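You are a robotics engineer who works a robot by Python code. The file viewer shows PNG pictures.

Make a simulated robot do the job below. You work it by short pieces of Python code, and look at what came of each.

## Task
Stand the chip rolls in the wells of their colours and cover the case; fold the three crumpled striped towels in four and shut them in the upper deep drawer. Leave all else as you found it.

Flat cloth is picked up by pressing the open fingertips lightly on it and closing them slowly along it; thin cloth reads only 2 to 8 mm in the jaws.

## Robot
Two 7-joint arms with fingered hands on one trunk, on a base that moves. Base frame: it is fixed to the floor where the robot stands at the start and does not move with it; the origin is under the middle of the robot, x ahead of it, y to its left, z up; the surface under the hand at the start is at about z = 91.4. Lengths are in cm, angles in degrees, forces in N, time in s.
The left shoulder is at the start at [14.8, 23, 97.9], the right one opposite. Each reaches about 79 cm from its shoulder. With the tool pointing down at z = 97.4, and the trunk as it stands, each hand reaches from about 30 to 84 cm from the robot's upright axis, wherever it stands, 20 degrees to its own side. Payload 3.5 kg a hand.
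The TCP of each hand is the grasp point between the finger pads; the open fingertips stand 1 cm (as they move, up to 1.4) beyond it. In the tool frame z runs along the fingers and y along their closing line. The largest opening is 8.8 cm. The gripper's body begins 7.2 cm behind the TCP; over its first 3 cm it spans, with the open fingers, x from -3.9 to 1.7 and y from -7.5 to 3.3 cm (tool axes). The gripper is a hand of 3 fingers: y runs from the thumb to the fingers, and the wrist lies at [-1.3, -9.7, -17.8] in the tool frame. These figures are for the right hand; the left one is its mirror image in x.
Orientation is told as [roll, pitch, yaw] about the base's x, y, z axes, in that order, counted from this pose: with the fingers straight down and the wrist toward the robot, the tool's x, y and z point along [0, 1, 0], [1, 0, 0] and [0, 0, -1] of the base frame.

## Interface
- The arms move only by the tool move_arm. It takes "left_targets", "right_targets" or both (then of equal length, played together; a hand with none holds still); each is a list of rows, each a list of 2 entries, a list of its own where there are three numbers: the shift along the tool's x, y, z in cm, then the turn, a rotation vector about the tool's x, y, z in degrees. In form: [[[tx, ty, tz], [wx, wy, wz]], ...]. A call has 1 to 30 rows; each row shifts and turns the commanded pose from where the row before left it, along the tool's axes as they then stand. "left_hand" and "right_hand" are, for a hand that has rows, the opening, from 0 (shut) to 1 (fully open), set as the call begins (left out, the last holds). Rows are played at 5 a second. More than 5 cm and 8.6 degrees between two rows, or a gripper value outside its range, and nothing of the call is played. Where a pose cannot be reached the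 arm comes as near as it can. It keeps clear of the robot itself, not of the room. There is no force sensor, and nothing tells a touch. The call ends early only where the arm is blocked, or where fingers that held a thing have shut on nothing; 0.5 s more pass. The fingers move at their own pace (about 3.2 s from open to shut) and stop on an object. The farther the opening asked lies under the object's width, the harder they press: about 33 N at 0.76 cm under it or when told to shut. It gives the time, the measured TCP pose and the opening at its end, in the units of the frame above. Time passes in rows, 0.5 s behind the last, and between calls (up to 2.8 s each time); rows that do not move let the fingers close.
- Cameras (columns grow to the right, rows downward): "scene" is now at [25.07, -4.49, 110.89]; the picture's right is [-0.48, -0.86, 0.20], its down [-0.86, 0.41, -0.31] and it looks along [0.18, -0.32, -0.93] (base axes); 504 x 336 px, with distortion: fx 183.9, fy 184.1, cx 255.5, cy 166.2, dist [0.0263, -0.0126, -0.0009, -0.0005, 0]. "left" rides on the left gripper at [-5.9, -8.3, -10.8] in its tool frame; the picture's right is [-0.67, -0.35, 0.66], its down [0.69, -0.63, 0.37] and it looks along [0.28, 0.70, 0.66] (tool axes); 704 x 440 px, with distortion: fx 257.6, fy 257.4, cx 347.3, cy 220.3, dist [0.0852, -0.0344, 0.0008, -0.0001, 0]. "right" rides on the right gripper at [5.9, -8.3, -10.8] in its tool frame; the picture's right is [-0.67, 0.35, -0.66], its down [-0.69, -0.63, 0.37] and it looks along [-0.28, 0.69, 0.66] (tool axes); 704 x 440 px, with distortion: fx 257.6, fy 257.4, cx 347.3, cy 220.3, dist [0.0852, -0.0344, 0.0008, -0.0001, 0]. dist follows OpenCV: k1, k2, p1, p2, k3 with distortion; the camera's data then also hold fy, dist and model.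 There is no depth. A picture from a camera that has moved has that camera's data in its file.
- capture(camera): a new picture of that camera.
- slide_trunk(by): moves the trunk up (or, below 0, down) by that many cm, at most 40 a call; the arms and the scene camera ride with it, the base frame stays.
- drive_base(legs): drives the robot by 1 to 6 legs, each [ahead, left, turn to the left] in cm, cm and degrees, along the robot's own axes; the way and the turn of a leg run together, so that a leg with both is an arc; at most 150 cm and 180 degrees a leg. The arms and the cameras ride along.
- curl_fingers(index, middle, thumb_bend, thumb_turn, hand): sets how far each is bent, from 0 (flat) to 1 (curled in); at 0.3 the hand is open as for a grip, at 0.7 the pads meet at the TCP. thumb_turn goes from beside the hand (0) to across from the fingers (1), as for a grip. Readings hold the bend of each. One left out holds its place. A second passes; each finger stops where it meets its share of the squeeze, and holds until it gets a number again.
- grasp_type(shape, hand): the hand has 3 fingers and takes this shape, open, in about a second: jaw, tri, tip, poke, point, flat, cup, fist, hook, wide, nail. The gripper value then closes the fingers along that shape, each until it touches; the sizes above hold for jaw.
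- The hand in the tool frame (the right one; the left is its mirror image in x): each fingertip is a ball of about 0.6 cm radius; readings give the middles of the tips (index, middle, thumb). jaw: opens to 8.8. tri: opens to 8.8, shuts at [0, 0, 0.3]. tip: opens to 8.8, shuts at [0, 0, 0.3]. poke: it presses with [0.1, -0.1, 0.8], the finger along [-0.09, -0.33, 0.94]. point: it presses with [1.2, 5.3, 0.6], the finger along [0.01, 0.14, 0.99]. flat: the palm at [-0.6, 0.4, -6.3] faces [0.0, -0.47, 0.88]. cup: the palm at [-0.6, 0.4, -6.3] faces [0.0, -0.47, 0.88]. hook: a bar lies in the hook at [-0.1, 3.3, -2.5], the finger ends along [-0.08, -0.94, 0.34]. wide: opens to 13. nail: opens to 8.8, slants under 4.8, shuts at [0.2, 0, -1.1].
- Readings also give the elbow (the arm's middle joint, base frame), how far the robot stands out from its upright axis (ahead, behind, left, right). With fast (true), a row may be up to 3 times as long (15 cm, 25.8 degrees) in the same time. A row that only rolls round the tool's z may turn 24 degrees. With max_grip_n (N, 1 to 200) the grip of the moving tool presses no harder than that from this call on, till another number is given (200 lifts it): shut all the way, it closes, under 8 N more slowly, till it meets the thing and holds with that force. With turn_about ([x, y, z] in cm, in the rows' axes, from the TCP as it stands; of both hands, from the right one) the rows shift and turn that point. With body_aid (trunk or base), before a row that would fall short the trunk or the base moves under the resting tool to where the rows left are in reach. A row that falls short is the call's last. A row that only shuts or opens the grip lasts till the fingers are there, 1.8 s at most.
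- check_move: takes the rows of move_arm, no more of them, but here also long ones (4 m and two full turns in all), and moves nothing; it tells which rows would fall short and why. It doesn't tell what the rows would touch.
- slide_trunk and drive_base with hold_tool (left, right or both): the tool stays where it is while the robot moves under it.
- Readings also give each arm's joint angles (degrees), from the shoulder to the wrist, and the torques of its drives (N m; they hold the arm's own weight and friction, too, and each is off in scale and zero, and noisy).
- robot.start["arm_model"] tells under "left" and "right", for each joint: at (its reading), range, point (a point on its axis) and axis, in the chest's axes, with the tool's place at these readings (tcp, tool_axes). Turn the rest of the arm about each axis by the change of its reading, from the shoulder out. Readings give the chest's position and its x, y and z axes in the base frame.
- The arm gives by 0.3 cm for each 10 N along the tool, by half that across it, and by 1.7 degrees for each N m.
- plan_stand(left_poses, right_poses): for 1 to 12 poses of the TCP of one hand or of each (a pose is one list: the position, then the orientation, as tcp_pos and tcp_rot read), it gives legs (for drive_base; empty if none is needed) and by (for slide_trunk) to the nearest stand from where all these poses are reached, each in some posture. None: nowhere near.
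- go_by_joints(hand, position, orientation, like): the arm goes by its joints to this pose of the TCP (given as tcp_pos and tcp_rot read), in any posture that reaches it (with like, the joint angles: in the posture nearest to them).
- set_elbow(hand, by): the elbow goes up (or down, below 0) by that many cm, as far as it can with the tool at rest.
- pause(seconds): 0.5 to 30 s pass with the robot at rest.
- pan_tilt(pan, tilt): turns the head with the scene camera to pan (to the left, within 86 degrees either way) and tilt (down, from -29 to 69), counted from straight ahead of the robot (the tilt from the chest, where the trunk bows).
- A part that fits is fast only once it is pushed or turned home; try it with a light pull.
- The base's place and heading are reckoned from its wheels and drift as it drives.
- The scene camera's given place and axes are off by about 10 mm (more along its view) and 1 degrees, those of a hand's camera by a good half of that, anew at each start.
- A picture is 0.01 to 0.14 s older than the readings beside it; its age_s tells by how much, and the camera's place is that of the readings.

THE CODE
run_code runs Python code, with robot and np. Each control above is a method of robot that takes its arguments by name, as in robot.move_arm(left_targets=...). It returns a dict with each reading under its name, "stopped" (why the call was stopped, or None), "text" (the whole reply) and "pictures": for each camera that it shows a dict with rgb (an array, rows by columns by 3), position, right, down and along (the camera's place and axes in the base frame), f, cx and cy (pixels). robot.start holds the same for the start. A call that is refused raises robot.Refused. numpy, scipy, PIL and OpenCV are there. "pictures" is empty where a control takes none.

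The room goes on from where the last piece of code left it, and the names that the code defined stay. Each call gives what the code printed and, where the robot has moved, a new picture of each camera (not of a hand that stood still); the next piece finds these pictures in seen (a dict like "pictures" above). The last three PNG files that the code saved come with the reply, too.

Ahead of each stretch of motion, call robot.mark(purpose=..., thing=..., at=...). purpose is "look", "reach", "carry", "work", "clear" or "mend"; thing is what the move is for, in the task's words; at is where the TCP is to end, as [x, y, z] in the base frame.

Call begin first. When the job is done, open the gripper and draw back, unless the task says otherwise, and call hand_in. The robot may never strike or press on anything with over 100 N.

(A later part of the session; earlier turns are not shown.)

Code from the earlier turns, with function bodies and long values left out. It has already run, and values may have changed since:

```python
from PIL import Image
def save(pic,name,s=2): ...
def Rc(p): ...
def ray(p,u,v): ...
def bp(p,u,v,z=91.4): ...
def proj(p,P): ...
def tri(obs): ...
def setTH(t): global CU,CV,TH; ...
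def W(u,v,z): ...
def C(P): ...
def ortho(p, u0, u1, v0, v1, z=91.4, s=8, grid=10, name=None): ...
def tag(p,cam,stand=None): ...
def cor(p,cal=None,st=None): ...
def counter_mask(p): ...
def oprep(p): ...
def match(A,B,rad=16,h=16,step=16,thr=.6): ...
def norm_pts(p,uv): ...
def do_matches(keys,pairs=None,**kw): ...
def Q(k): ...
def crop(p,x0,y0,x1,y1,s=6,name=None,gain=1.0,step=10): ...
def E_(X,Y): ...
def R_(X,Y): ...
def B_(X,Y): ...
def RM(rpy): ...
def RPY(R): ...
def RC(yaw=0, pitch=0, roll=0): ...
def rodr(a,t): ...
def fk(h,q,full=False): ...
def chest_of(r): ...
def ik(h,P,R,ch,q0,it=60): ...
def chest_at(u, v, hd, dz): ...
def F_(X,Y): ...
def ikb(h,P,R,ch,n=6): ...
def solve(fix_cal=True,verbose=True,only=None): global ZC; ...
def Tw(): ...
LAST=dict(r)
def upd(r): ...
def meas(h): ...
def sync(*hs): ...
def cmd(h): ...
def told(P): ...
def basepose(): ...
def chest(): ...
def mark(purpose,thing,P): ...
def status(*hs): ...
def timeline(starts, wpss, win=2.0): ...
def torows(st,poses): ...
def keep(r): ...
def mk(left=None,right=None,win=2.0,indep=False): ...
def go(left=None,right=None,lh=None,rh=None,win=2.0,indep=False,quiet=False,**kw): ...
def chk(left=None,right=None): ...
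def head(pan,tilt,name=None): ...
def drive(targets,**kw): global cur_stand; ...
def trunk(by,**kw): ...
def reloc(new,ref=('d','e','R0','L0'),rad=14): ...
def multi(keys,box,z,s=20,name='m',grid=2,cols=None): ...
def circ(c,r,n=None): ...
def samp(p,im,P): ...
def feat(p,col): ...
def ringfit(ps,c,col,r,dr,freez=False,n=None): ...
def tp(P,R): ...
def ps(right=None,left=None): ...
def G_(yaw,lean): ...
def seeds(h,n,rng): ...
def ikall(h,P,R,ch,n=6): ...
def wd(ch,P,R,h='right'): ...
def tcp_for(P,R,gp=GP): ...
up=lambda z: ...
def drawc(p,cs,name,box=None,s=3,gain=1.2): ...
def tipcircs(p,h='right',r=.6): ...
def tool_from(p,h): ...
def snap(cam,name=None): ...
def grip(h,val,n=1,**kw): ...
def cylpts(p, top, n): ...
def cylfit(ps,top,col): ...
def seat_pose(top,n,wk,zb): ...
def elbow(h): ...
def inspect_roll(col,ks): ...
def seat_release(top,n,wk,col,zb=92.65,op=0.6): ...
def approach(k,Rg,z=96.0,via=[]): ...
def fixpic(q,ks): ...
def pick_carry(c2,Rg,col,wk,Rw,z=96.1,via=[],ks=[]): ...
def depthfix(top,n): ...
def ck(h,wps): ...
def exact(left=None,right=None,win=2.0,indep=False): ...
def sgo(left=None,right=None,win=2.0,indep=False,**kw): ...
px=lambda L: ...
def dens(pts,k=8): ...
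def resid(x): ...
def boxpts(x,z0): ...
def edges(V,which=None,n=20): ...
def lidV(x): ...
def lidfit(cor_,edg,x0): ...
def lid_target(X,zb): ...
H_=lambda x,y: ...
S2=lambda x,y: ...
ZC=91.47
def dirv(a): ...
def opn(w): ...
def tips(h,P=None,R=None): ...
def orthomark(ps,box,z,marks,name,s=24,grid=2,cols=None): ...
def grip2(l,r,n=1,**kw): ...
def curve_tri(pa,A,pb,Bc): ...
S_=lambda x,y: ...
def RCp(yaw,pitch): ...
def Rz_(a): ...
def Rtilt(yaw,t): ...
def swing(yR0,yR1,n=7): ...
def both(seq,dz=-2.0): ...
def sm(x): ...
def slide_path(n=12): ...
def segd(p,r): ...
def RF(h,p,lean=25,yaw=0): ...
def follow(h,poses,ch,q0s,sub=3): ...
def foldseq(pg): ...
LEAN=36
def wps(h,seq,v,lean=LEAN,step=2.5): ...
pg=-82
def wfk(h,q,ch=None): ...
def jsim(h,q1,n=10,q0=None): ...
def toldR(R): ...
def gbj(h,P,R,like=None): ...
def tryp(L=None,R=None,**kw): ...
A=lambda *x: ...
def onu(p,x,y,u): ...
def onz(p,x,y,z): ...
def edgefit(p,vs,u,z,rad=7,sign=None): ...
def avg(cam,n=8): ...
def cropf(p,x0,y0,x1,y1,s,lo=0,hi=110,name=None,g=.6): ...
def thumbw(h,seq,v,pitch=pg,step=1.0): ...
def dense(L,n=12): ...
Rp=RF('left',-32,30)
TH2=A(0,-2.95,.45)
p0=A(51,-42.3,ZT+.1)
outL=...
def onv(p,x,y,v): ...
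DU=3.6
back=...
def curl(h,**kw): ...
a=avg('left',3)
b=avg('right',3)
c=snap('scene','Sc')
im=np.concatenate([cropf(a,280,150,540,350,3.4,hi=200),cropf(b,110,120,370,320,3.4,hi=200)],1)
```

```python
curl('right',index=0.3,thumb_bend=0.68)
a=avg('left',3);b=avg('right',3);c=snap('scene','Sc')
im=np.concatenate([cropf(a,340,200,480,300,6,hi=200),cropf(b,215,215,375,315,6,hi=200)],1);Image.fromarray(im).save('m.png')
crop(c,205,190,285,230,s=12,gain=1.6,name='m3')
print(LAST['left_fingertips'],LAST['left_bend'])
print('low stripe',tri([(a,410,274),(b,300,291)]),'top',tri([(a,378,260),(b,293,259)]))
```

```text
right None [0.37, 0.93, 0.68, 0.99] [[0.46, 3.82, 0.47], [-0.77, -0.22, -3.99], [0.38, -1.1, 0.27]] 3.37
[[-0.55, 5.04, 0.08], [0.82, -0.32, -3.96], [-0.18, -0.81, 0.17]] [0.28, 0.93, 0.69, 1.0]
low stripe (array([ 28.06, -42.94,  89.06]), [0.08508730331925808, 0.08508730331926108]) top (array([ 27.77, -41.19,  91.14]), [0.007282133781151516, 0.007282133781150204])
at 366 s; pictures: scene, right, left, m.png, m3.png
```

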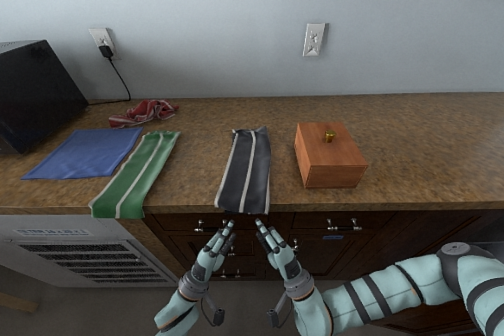

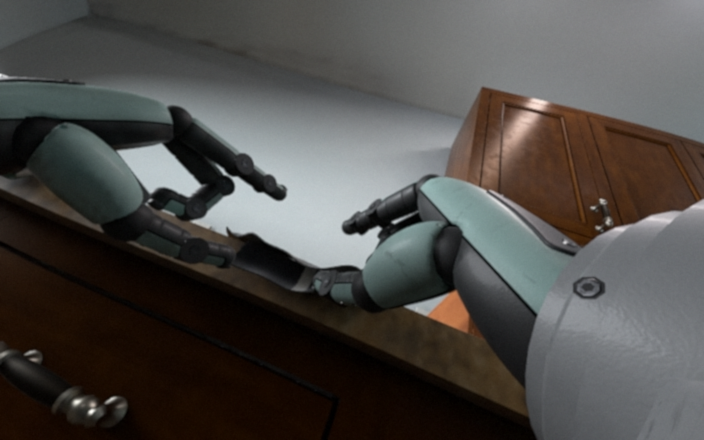

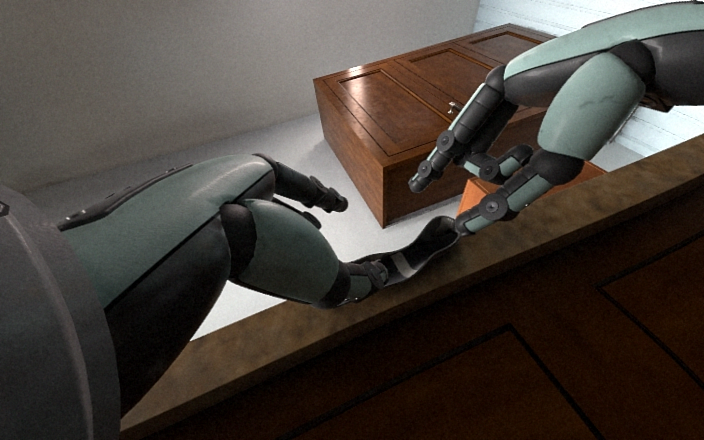

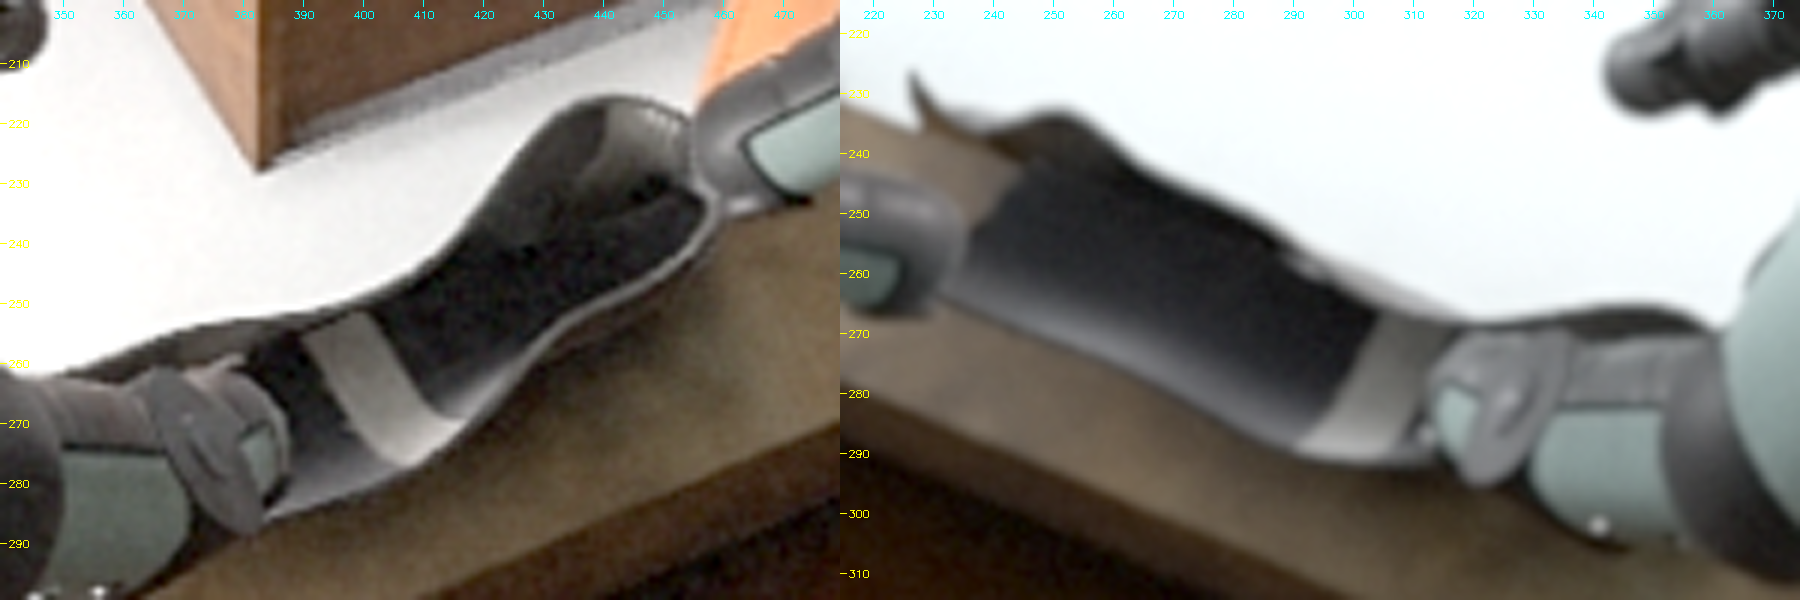

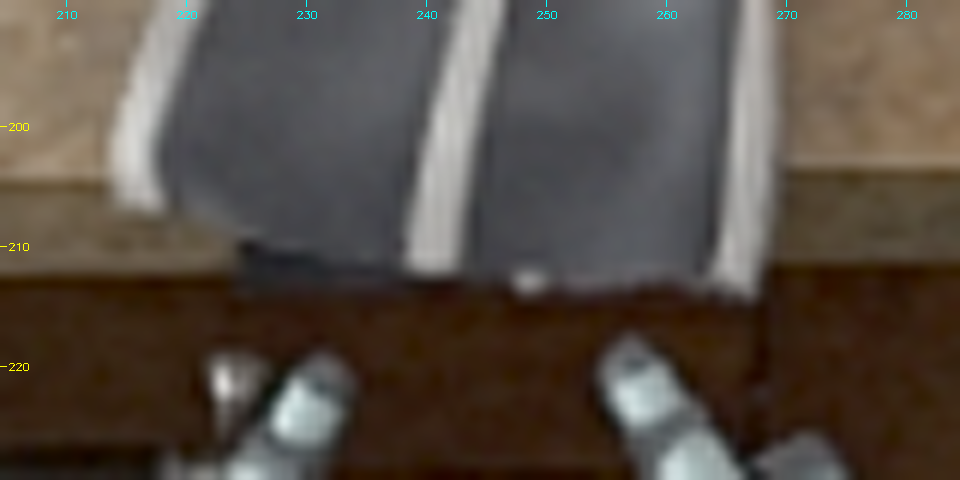

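```python
for nm,o in [('low stripe',[(a,410,274),(b,298,291),(c,248.5,213.7)]),('low stripe ac',[(a,410,274),(c,248.5,213.7)]),('low stripe bc',[(b,298,291),(c,248.5,213.7)]),('top stripe',[(b,292,259),(c,240.5,212.2)]),('low corner',[(b,229,261),(c,224.5,214)]),('crease',[(a,455,224),(c,266,214)]),('top white',[(b,228,232),(c,215,207)])]:
    X,e=tri(o);print(nm,X,np.round(e,2))
```

```text
low stripe [ 27.28 -42.83  88.72] [0.19 0.18 0.08]
low stripe ac [ 27.2  -42.74  88.76] [0.1 0.1]
low stripe bc [ 27.25 -42.92  88.65] [0.09 0.09]
top stripe [ 26.59 -41.19  90.62] [0.29 0.29]
low corner [ 27.2  -36.68  88.8 ] [0.17 0.17]
crease [ 25.94 -47.39  90.54] [0.04 0.04]
top white [ 27.75 -34.54  91.34] [0.19 0.19]
at 366 s; pictures: none, as the robot has not moved
```

```python
TR=A(.35,-.9,.27);Rr_=RF('right',pg,LEAN);VR=-46.2
w=[(A(24.5,VR,88.0)-Rr_@TR,Rr_,1.5),(A(27.7,VR,88.1)-Rr_@TR,Rr_,1.2),(A(27.75,VR,89.3)-Rr_@TR,Rr_,.6),(A(27.6,VR,91.0)-Rr_@TR,Rr_,.6)]
sgo(right=w,win=1.0);print(np.round(tips('right')[[0,2]],2))
a=avg('left',3);b=avg('right',3)
im=np.concatenate([cropf(a,340,160,520,300,5,hi=160),cropf(b,215,195,395,335,5,hi=160)],1);Image.fromarray(im).save('m.png')
```

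```text
right P [ 27.77 -46.53  91.74] rpy [ 38.3  -81.8   -2.29] w 3.94 cmd-meas [-0.06 -0.12  0.15] q [ 60  43 -99 113 -53 -99 161]
[[ 28.29 -46.03  96.53]
 [ 27.69 -46.36  91.28]]
at 369 s; pictures: scene, right, m.png
```

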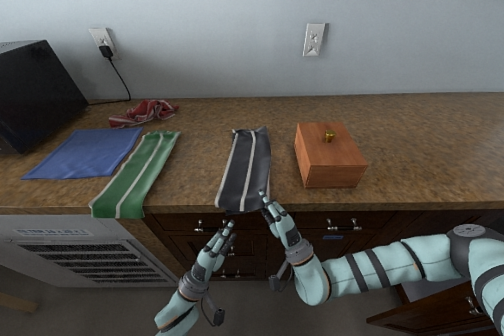

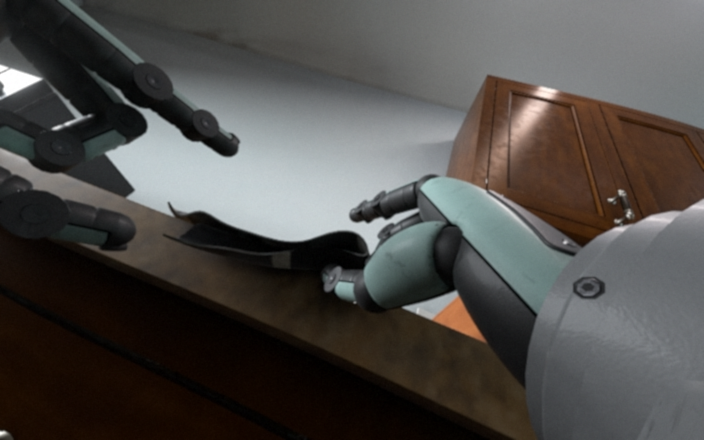

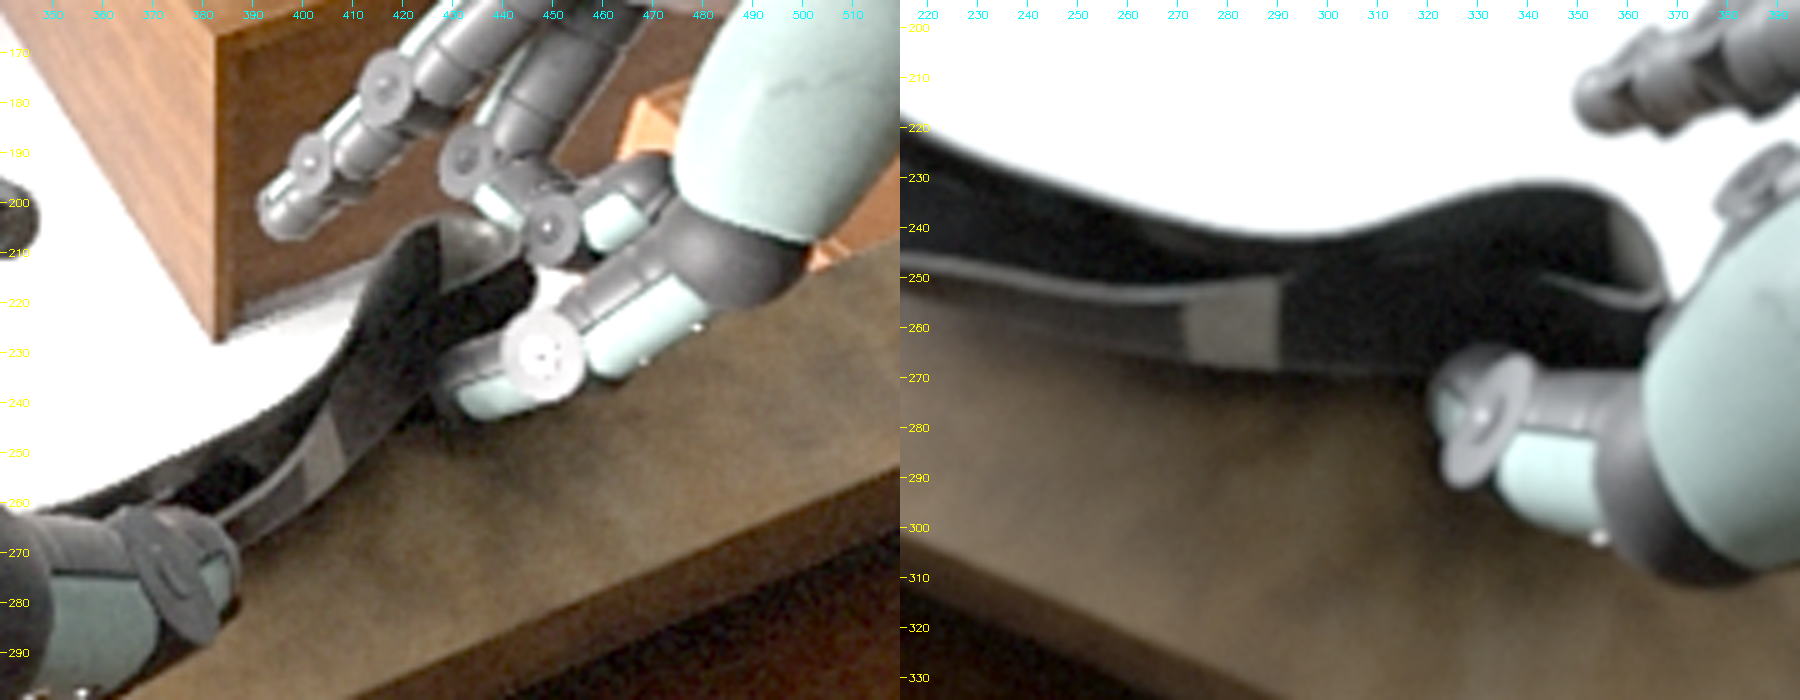

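```python
TL=A(-.18,-.81,.17);Rl_=RF('left',pg,LEAN);VL=-39.2
w=[(A(27.0,VL,88.3)-Rl_@TL,Rl_,1.5),(A(27.7,VL,89.2)-Rl_@TL,Rl_,.8),(A(27.7,VL,91.3)-Rl_@TL,Rl_,.6)]
sgo(left=w,win=1.0);print(np.round(tips('left')[[0,2]],2))
a=avg('left',3);b=avg('right',3);c=snap('scene','Sc')
im=np.concatenate([cropf(a,300,170,500,320,4.5,hi=160),cropf(b,195,180,395,330,4.5,hi=160)],1);Image.fromarray(im).save('m.png')
crop(c,205,180,285,230,s=12,gain=1.6,name='m3')
```

```text
left P [ 27.77 -38.97  91.98] rpy [-35.6  -82.4   -0.59] w 4.0 cmd-meas [0.01 0.02 0.13] q [ -2   8 -19 114 -32  28  31]
[[ 28.18 -39.47  97.01]
 [ 27.6  -38.91  91.66]]
at 372 s; pictures: scene, left, m.png, m3.png
```

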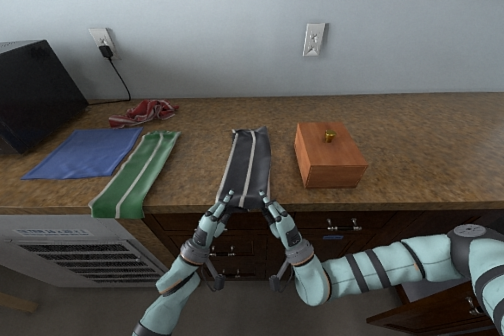

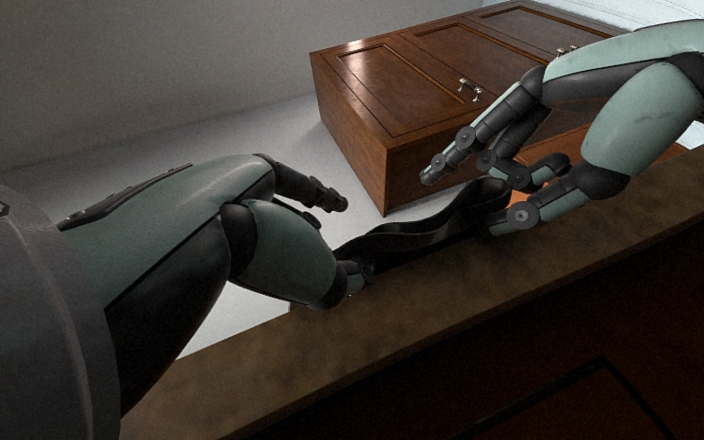

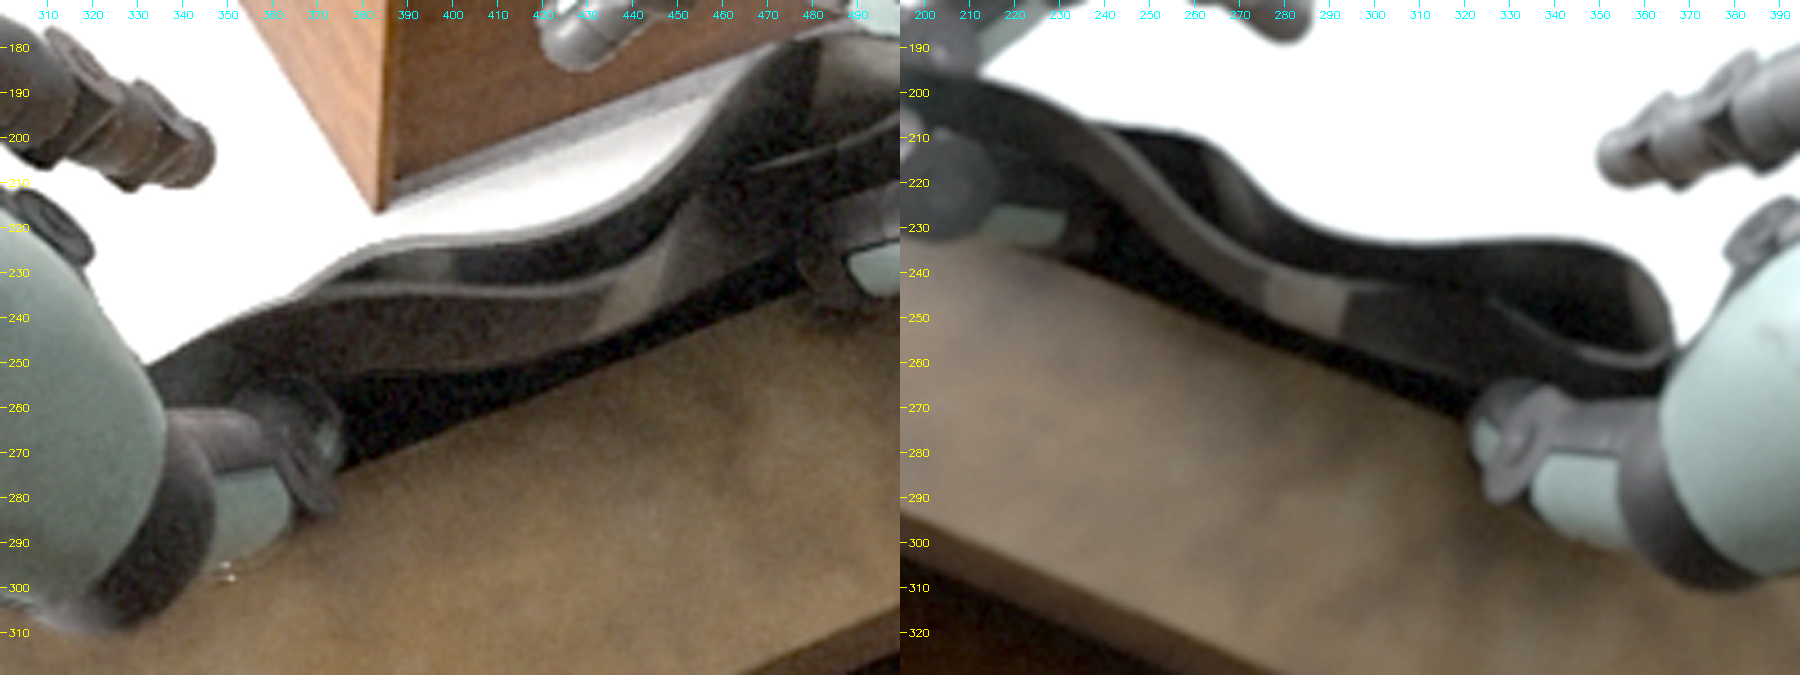

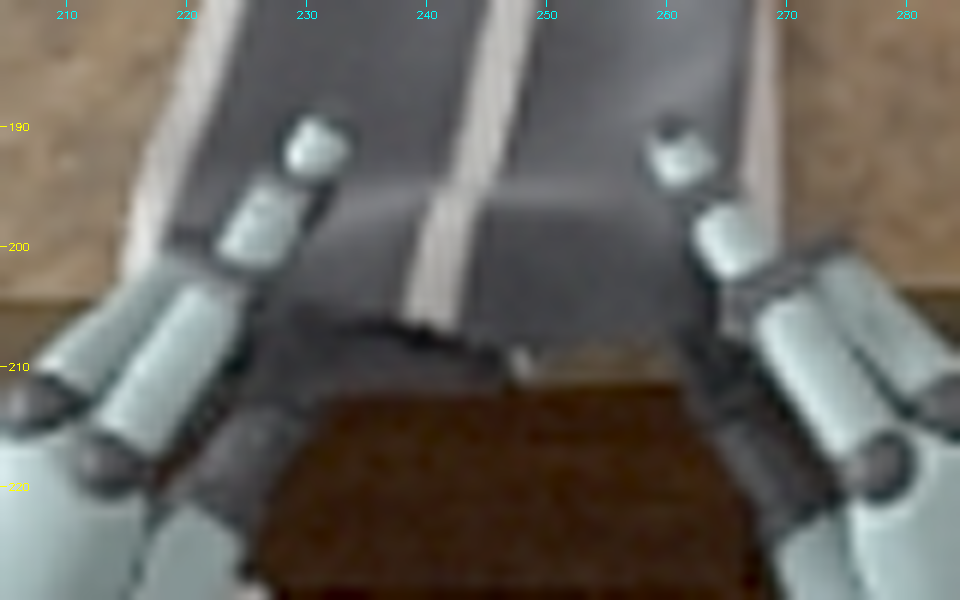

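```python
curl('left',index=0.8);curl('right',index=0.8)
print(LAST['left_fingertips'],LAST['left_bend'])
a=avg('left',3);b=avg('right',3);c=snap('scene','Sc')
im=np.concatenate([cropf(a,300,170,520,320,4.2,hi=160),cropf(b,175,170,395,320,4.2,hi=160)],1);Image.fromarray(im).save('m.png')
crop(c,205,180,285,230,s=12,gain=1.6,name='m3')
```

```text
left None [0.47, 0.93, 0.79, 1.0] [[-0.65, 2.77, 0.63], [0.82, -0.32, -3.96], [0.0, 0.04, -0.11]] 1.42
right None [0.52, 0.93, 0.69, 1.0] [[0.7, 1.92, 0.72], [-0.77, -0.22, -3.99], [0.4, -0.65, 0.26]] 1.08
[[-0.61, 0.85, 0.41], [0.82, -0.32, -3.96], [0.04, -0.16, -0.03]] [0.66, 0.93, 0.65, 1.0]
at 374 s; pictures: scene, right, left, m.png, m3.png
```

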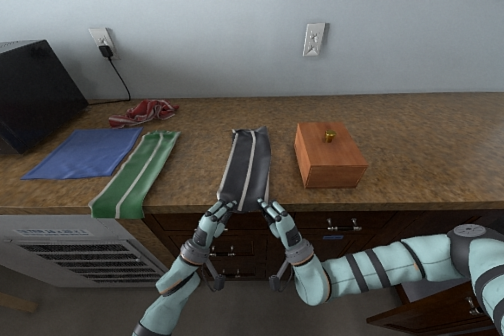

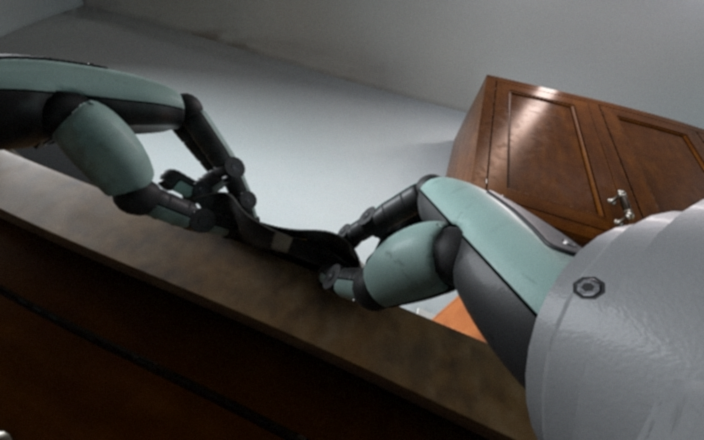

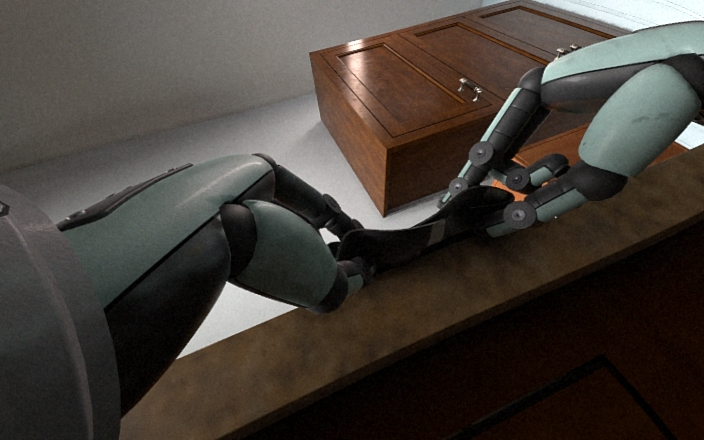

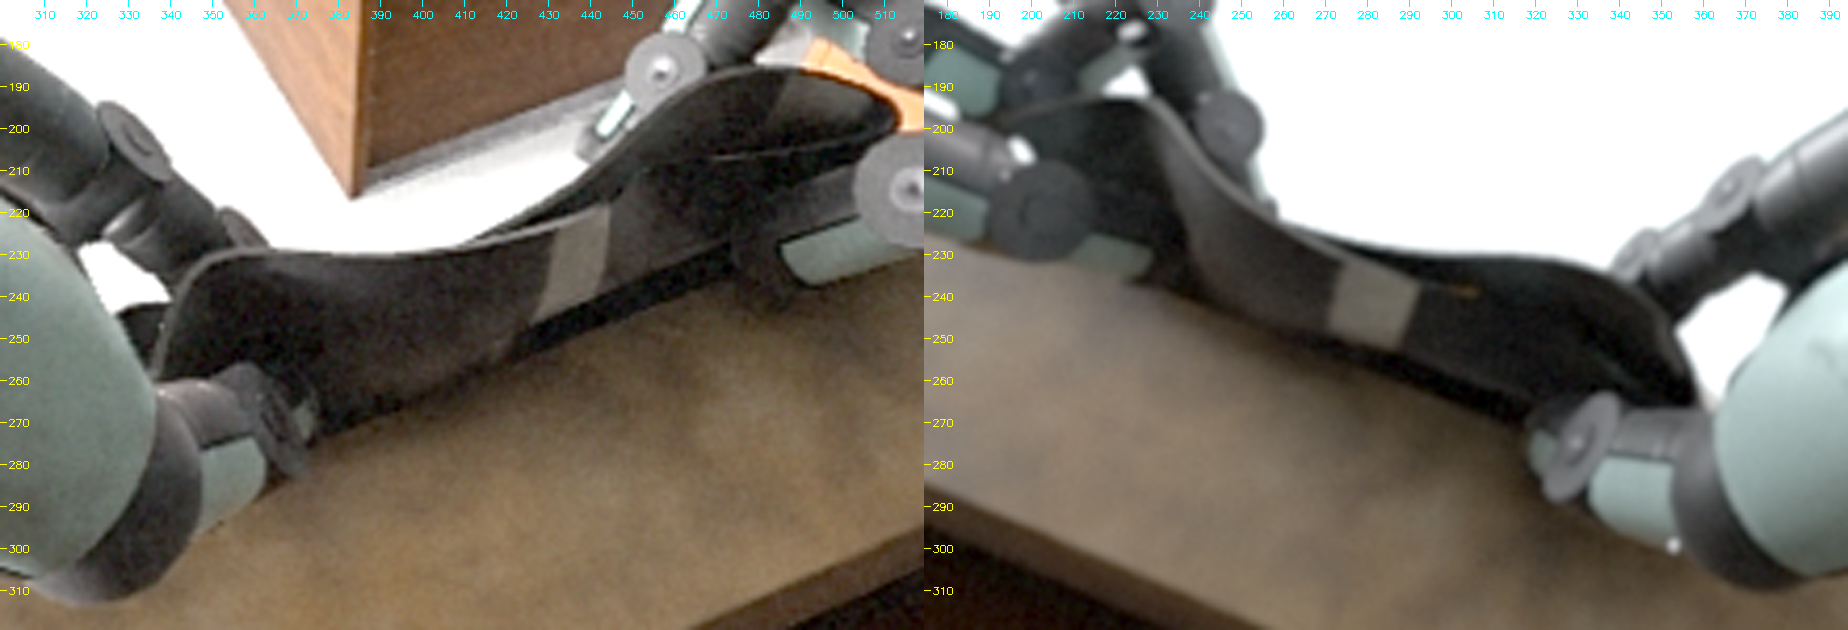

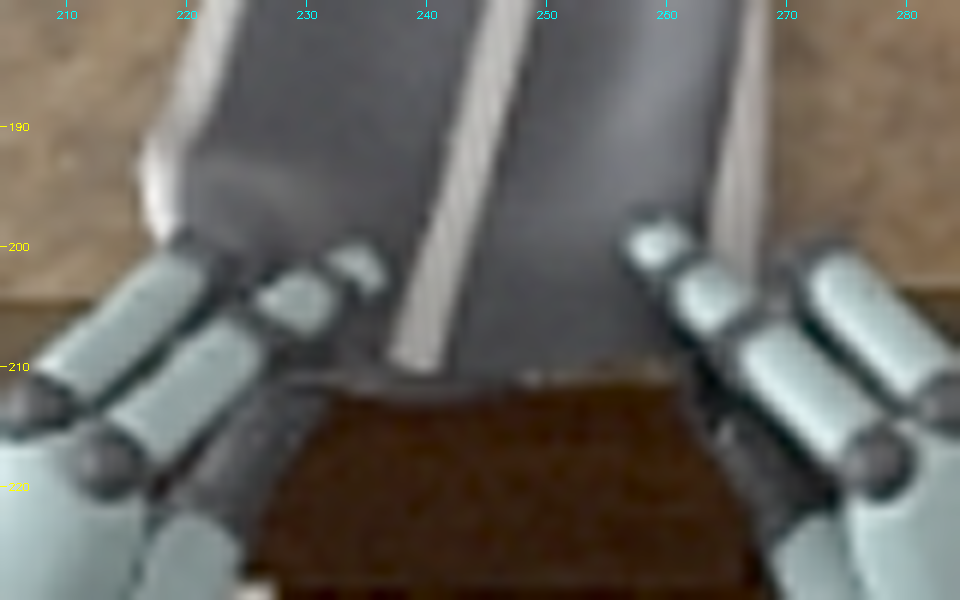

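```python
grip2(0,0,max_grip_n=10)
a=avg('left',3);b=avg('right',3);c=snap('scene','Sc')
im=np.concatenate([cropf(a,300,170,520,320,4.2,hi=160),cropf(b,175,170,395,320,4.2,hi=160)],1);Image.fromarray(im).save('m.png')
crop(c,205,180,285,230,s=12,gain=1.6,name='m3');multi([c],(20,68,-54,-28),ZC+.3,s=16,name='m2');status()
```

```text
left w 0.22 [[-0.09, 0.68, 0.4], [0.85, -0.35, -4.66], [0.19, -0.43, -0.03]]
right w 0.0 [[0.14, 0.29, 0.28], [-0.71, -0.31, -4.53], [0.17, -0.95, 0.29]]
left P [ 27.6  -39.06  91.95] rpy [-35.89 -82.52  -0.44] w 0.22 cmd-meas [0.19 0.11 0.16] q [ -2   8 -19 114 -32  28  31]
right P [ 27.72 -46.7   91.62] rpy [ 39.6  -81.84  -3.69] w 0.0 cmd-meas [-0.01  0.06  0.27] q [ 60  43 -99 113 -53 -99 161]
at 376 s; pictures: scene, right, m.png, m3.png, m2.png
```

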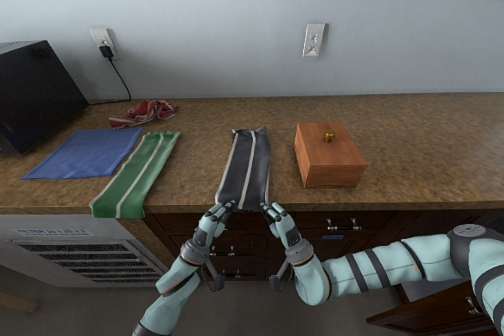

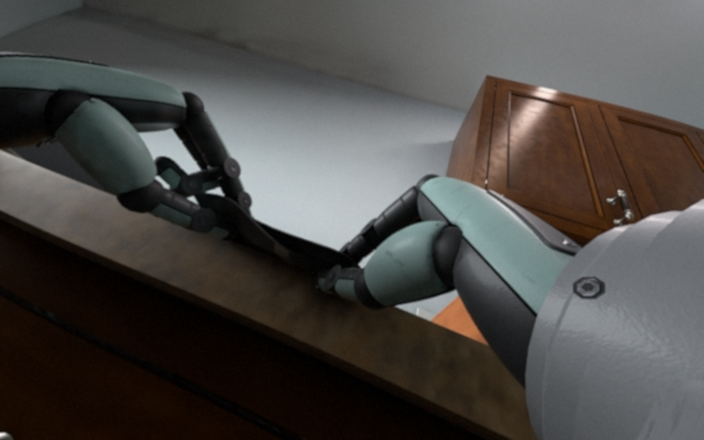

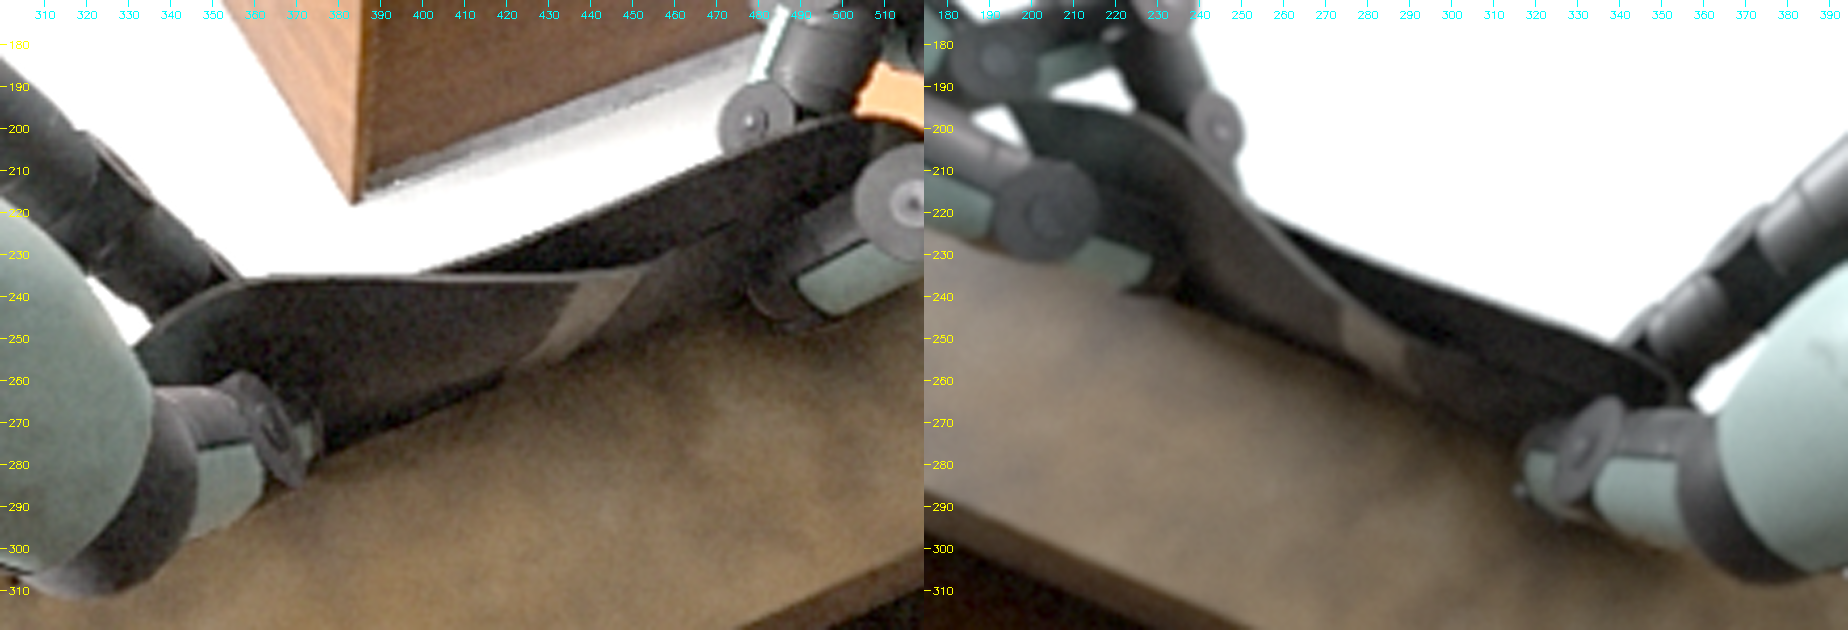

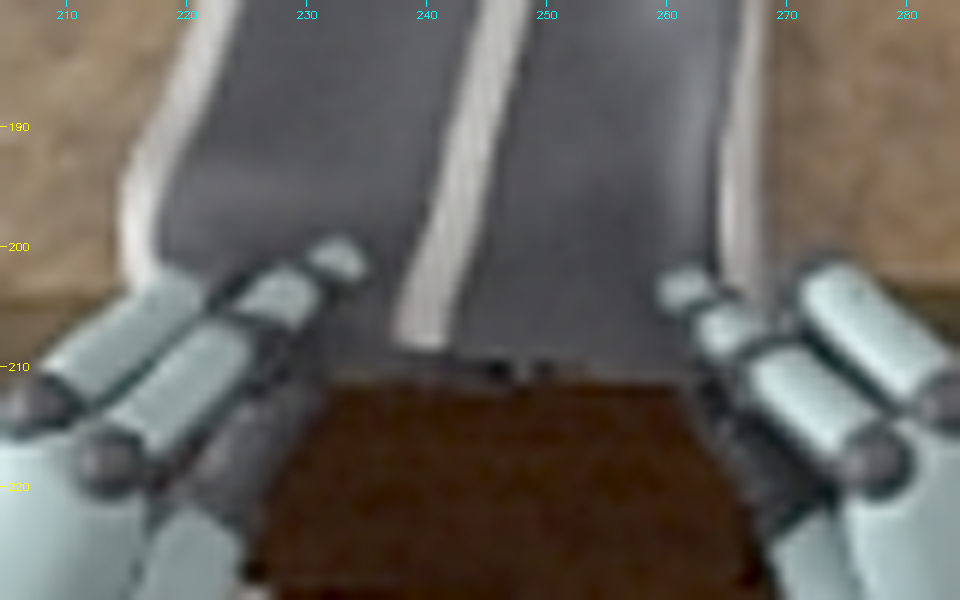

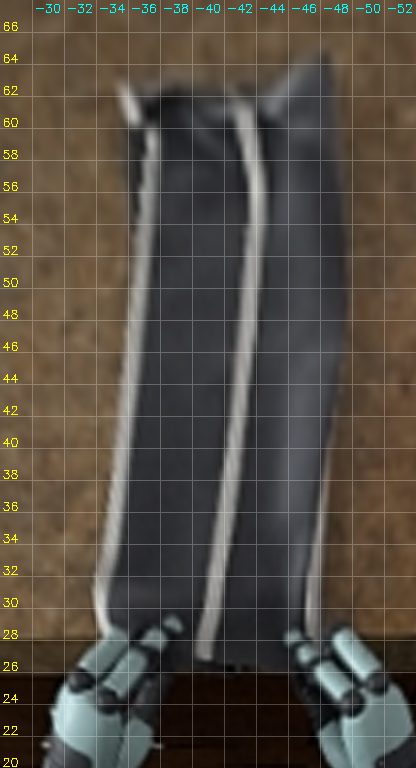

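```python
mark('work','dark striped towel, second fold',A(41.3,-47,93.5))
r=trunk(12.5);print(r['stopped']);status()
a=snap('left','Lc');b=snap('right','Rc');c=snap('scene','Sc')
print(LAST['left_fingertips'],LAST['right_fingertips'])
im=np.concatenate([crop(a,250,150,550,440,3,gain=1.7),crop(b,150,150,450,440,3,gain=1.7)],1);Image.fromarray(im).save('m.png')
multi([c],(20,68,-54,-28),ZC+.3,s=16,name='m2')
```

```text
trunk [-32.9, 12.6] [-18.14 -45.02 125.38]
None
left P [ 27.85 -38.94 104.31] rpy [-36.   -81.8   -0.19] w 0.14 cmd-meas [0. 0. 0.] q [ -1  12 -23 106 -14  27  18]
right P [ 27.87 -46.55 104.17] rpy [ 38.6  -82.2   -2.59] w 0.0 cmd-meas [0. 0. 0.] q [ 27  35 -63 104 -90 -58 155]
[[-0.08, 0.56, 0.38], [0.76, -0.25, -4.66], [0.15, -0.83, 0.22]] [[0.27, 0.39, 0.37], [-0.71, -0.32, -4.65], [0.2, -0.76, 0.28]]
at 378 s; pictures: scene, right, left, m.png, m2.png
```

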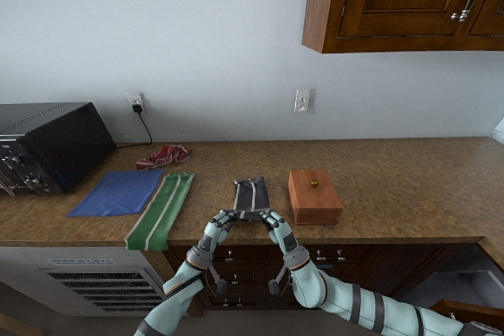

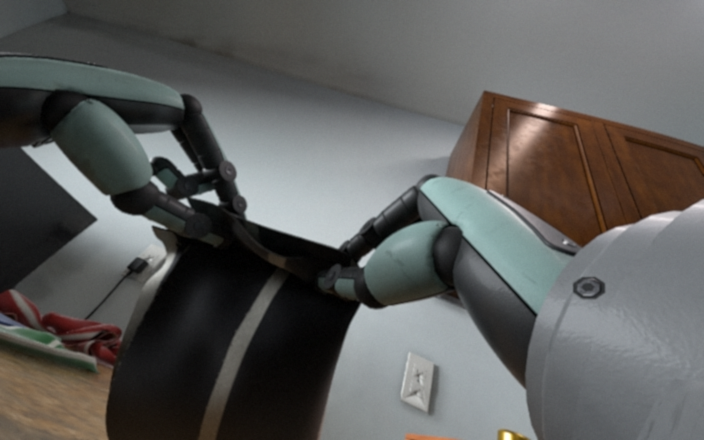

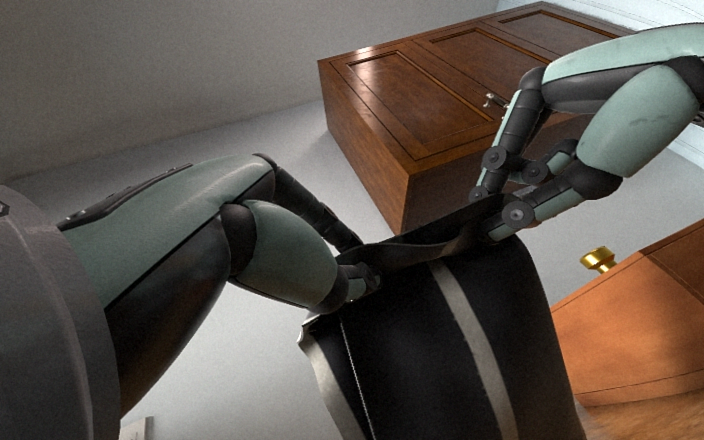

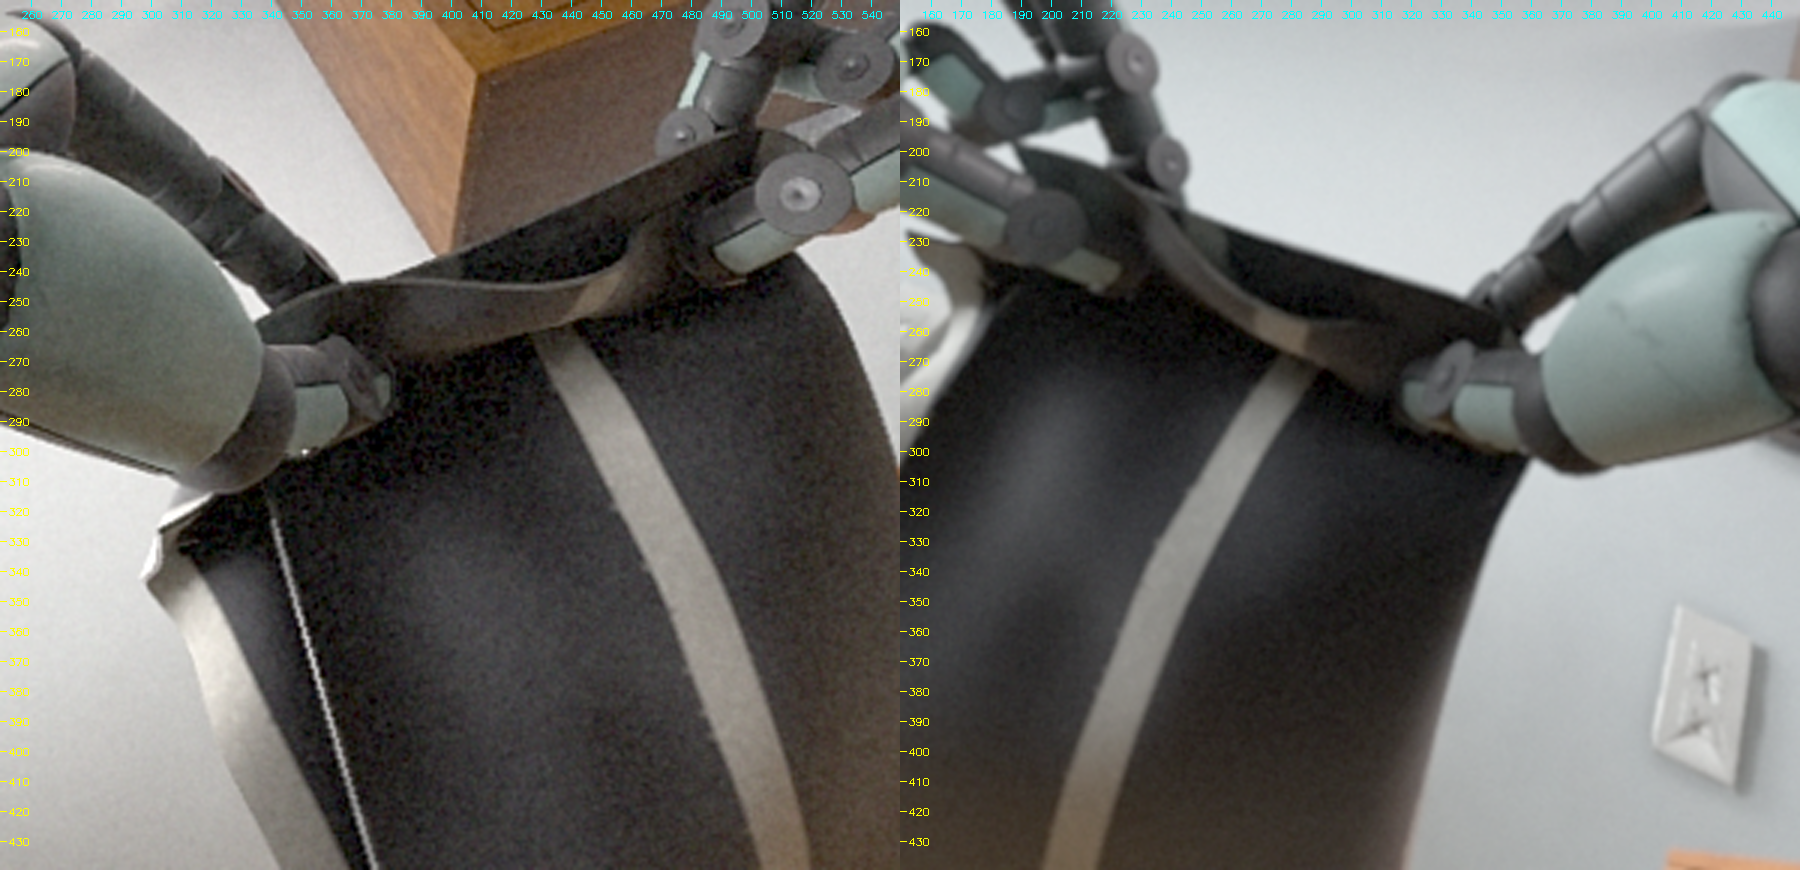

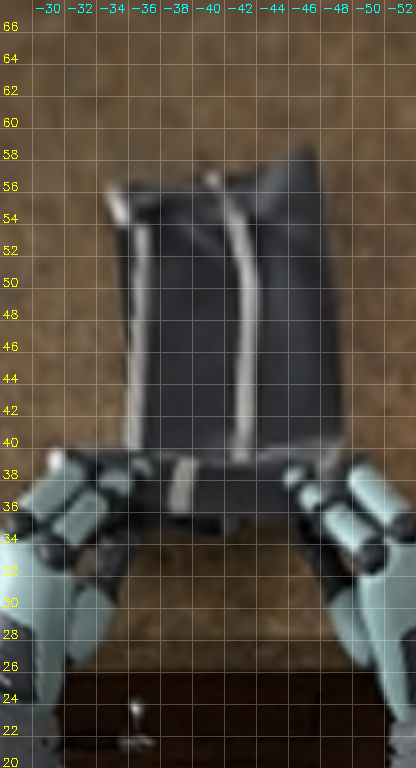

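```python
VL,VR=-39.0,-46.5
up_=[(28.3,107,-55),(29,110,-28),(28,113,-5),(26.5,115,8)]
dn_=[(27,110,8),(32,105.5,2),(37.5,100,-3),(41,95,-5),(41.5,93.3,-5)]
tryp(wps('left',up_,VL),wps('right',up_,VR));tryp(wps('left',up_+dn_,VL),wps('right',up_+dn_,VR))
for h,v in(('left',VL),('right',VR)):print([round(wd(chest(),w[0],w[1],h),1) for w in wps(h,up_+dn_,v)])
```

```text
14 14 every row is in reach
25 25 every row is in reach
[np.float64(33.6), np.float64(30.2), np.float64(31.2), np.float64(32.7), np.float64(33.4), np.float64(37.8), np.float64(43.8), np.float64(48.7), np.float64(49.9)]
[np.float64(34.7), np.float64(31.4), np.float64(32.4), np.float64(33.8), np.float64(34.5), np.float64(38.8), np.float64(44.6), np.float64(49.4), np.float64(50.6)]
at 378 s; pictures: scene
```

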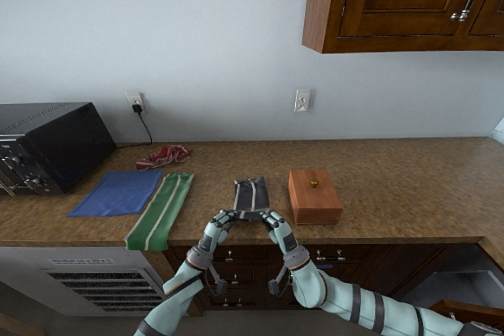

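```python
up_=[(27.5,107,-55),(27.5,110,-28),(26.3,112,-6),(24.8,113,6)]
sgo(left=wps('left',up_,VL,step=2.0),right=wps('right',up_,VR,step=2.0))
a=snap('left','Lc');b=snap('right','Rc');c=snap('scene','Sc')
print(LAST['left_fingertips'],LAST['right_fingertips'])
multi([a,b,c],(20,60,-54,-28),ZC+.3,s=16,name='m2')
```

```text
left P [ 24.78 -38.96 113.14] rpy [-36.     5.6    0.41] w 0.0 cmd-meas [ 0.02 -0.04 -0.14] q [  39   21  -13  130   90 -132  117]
right P [ 24.72 -46.46 113.11] rpy [35.8   6.3   0.21] w 0.0 cmd-meas [ 0.08 -0.04 -0.11] q [  57   42  -39  128   82 -100  125]
[[-0.09, 0.36, 0.35], [0.8, -0.15, -4.93], [0.32, -0.85, 0.24]] [[0.31, 0.39, 0.4], [-0.67, -0.2, -4.88], [-0.06, -0.8, 0.31]]
at 382 s; pictures: scene, right, left, m2.png
```

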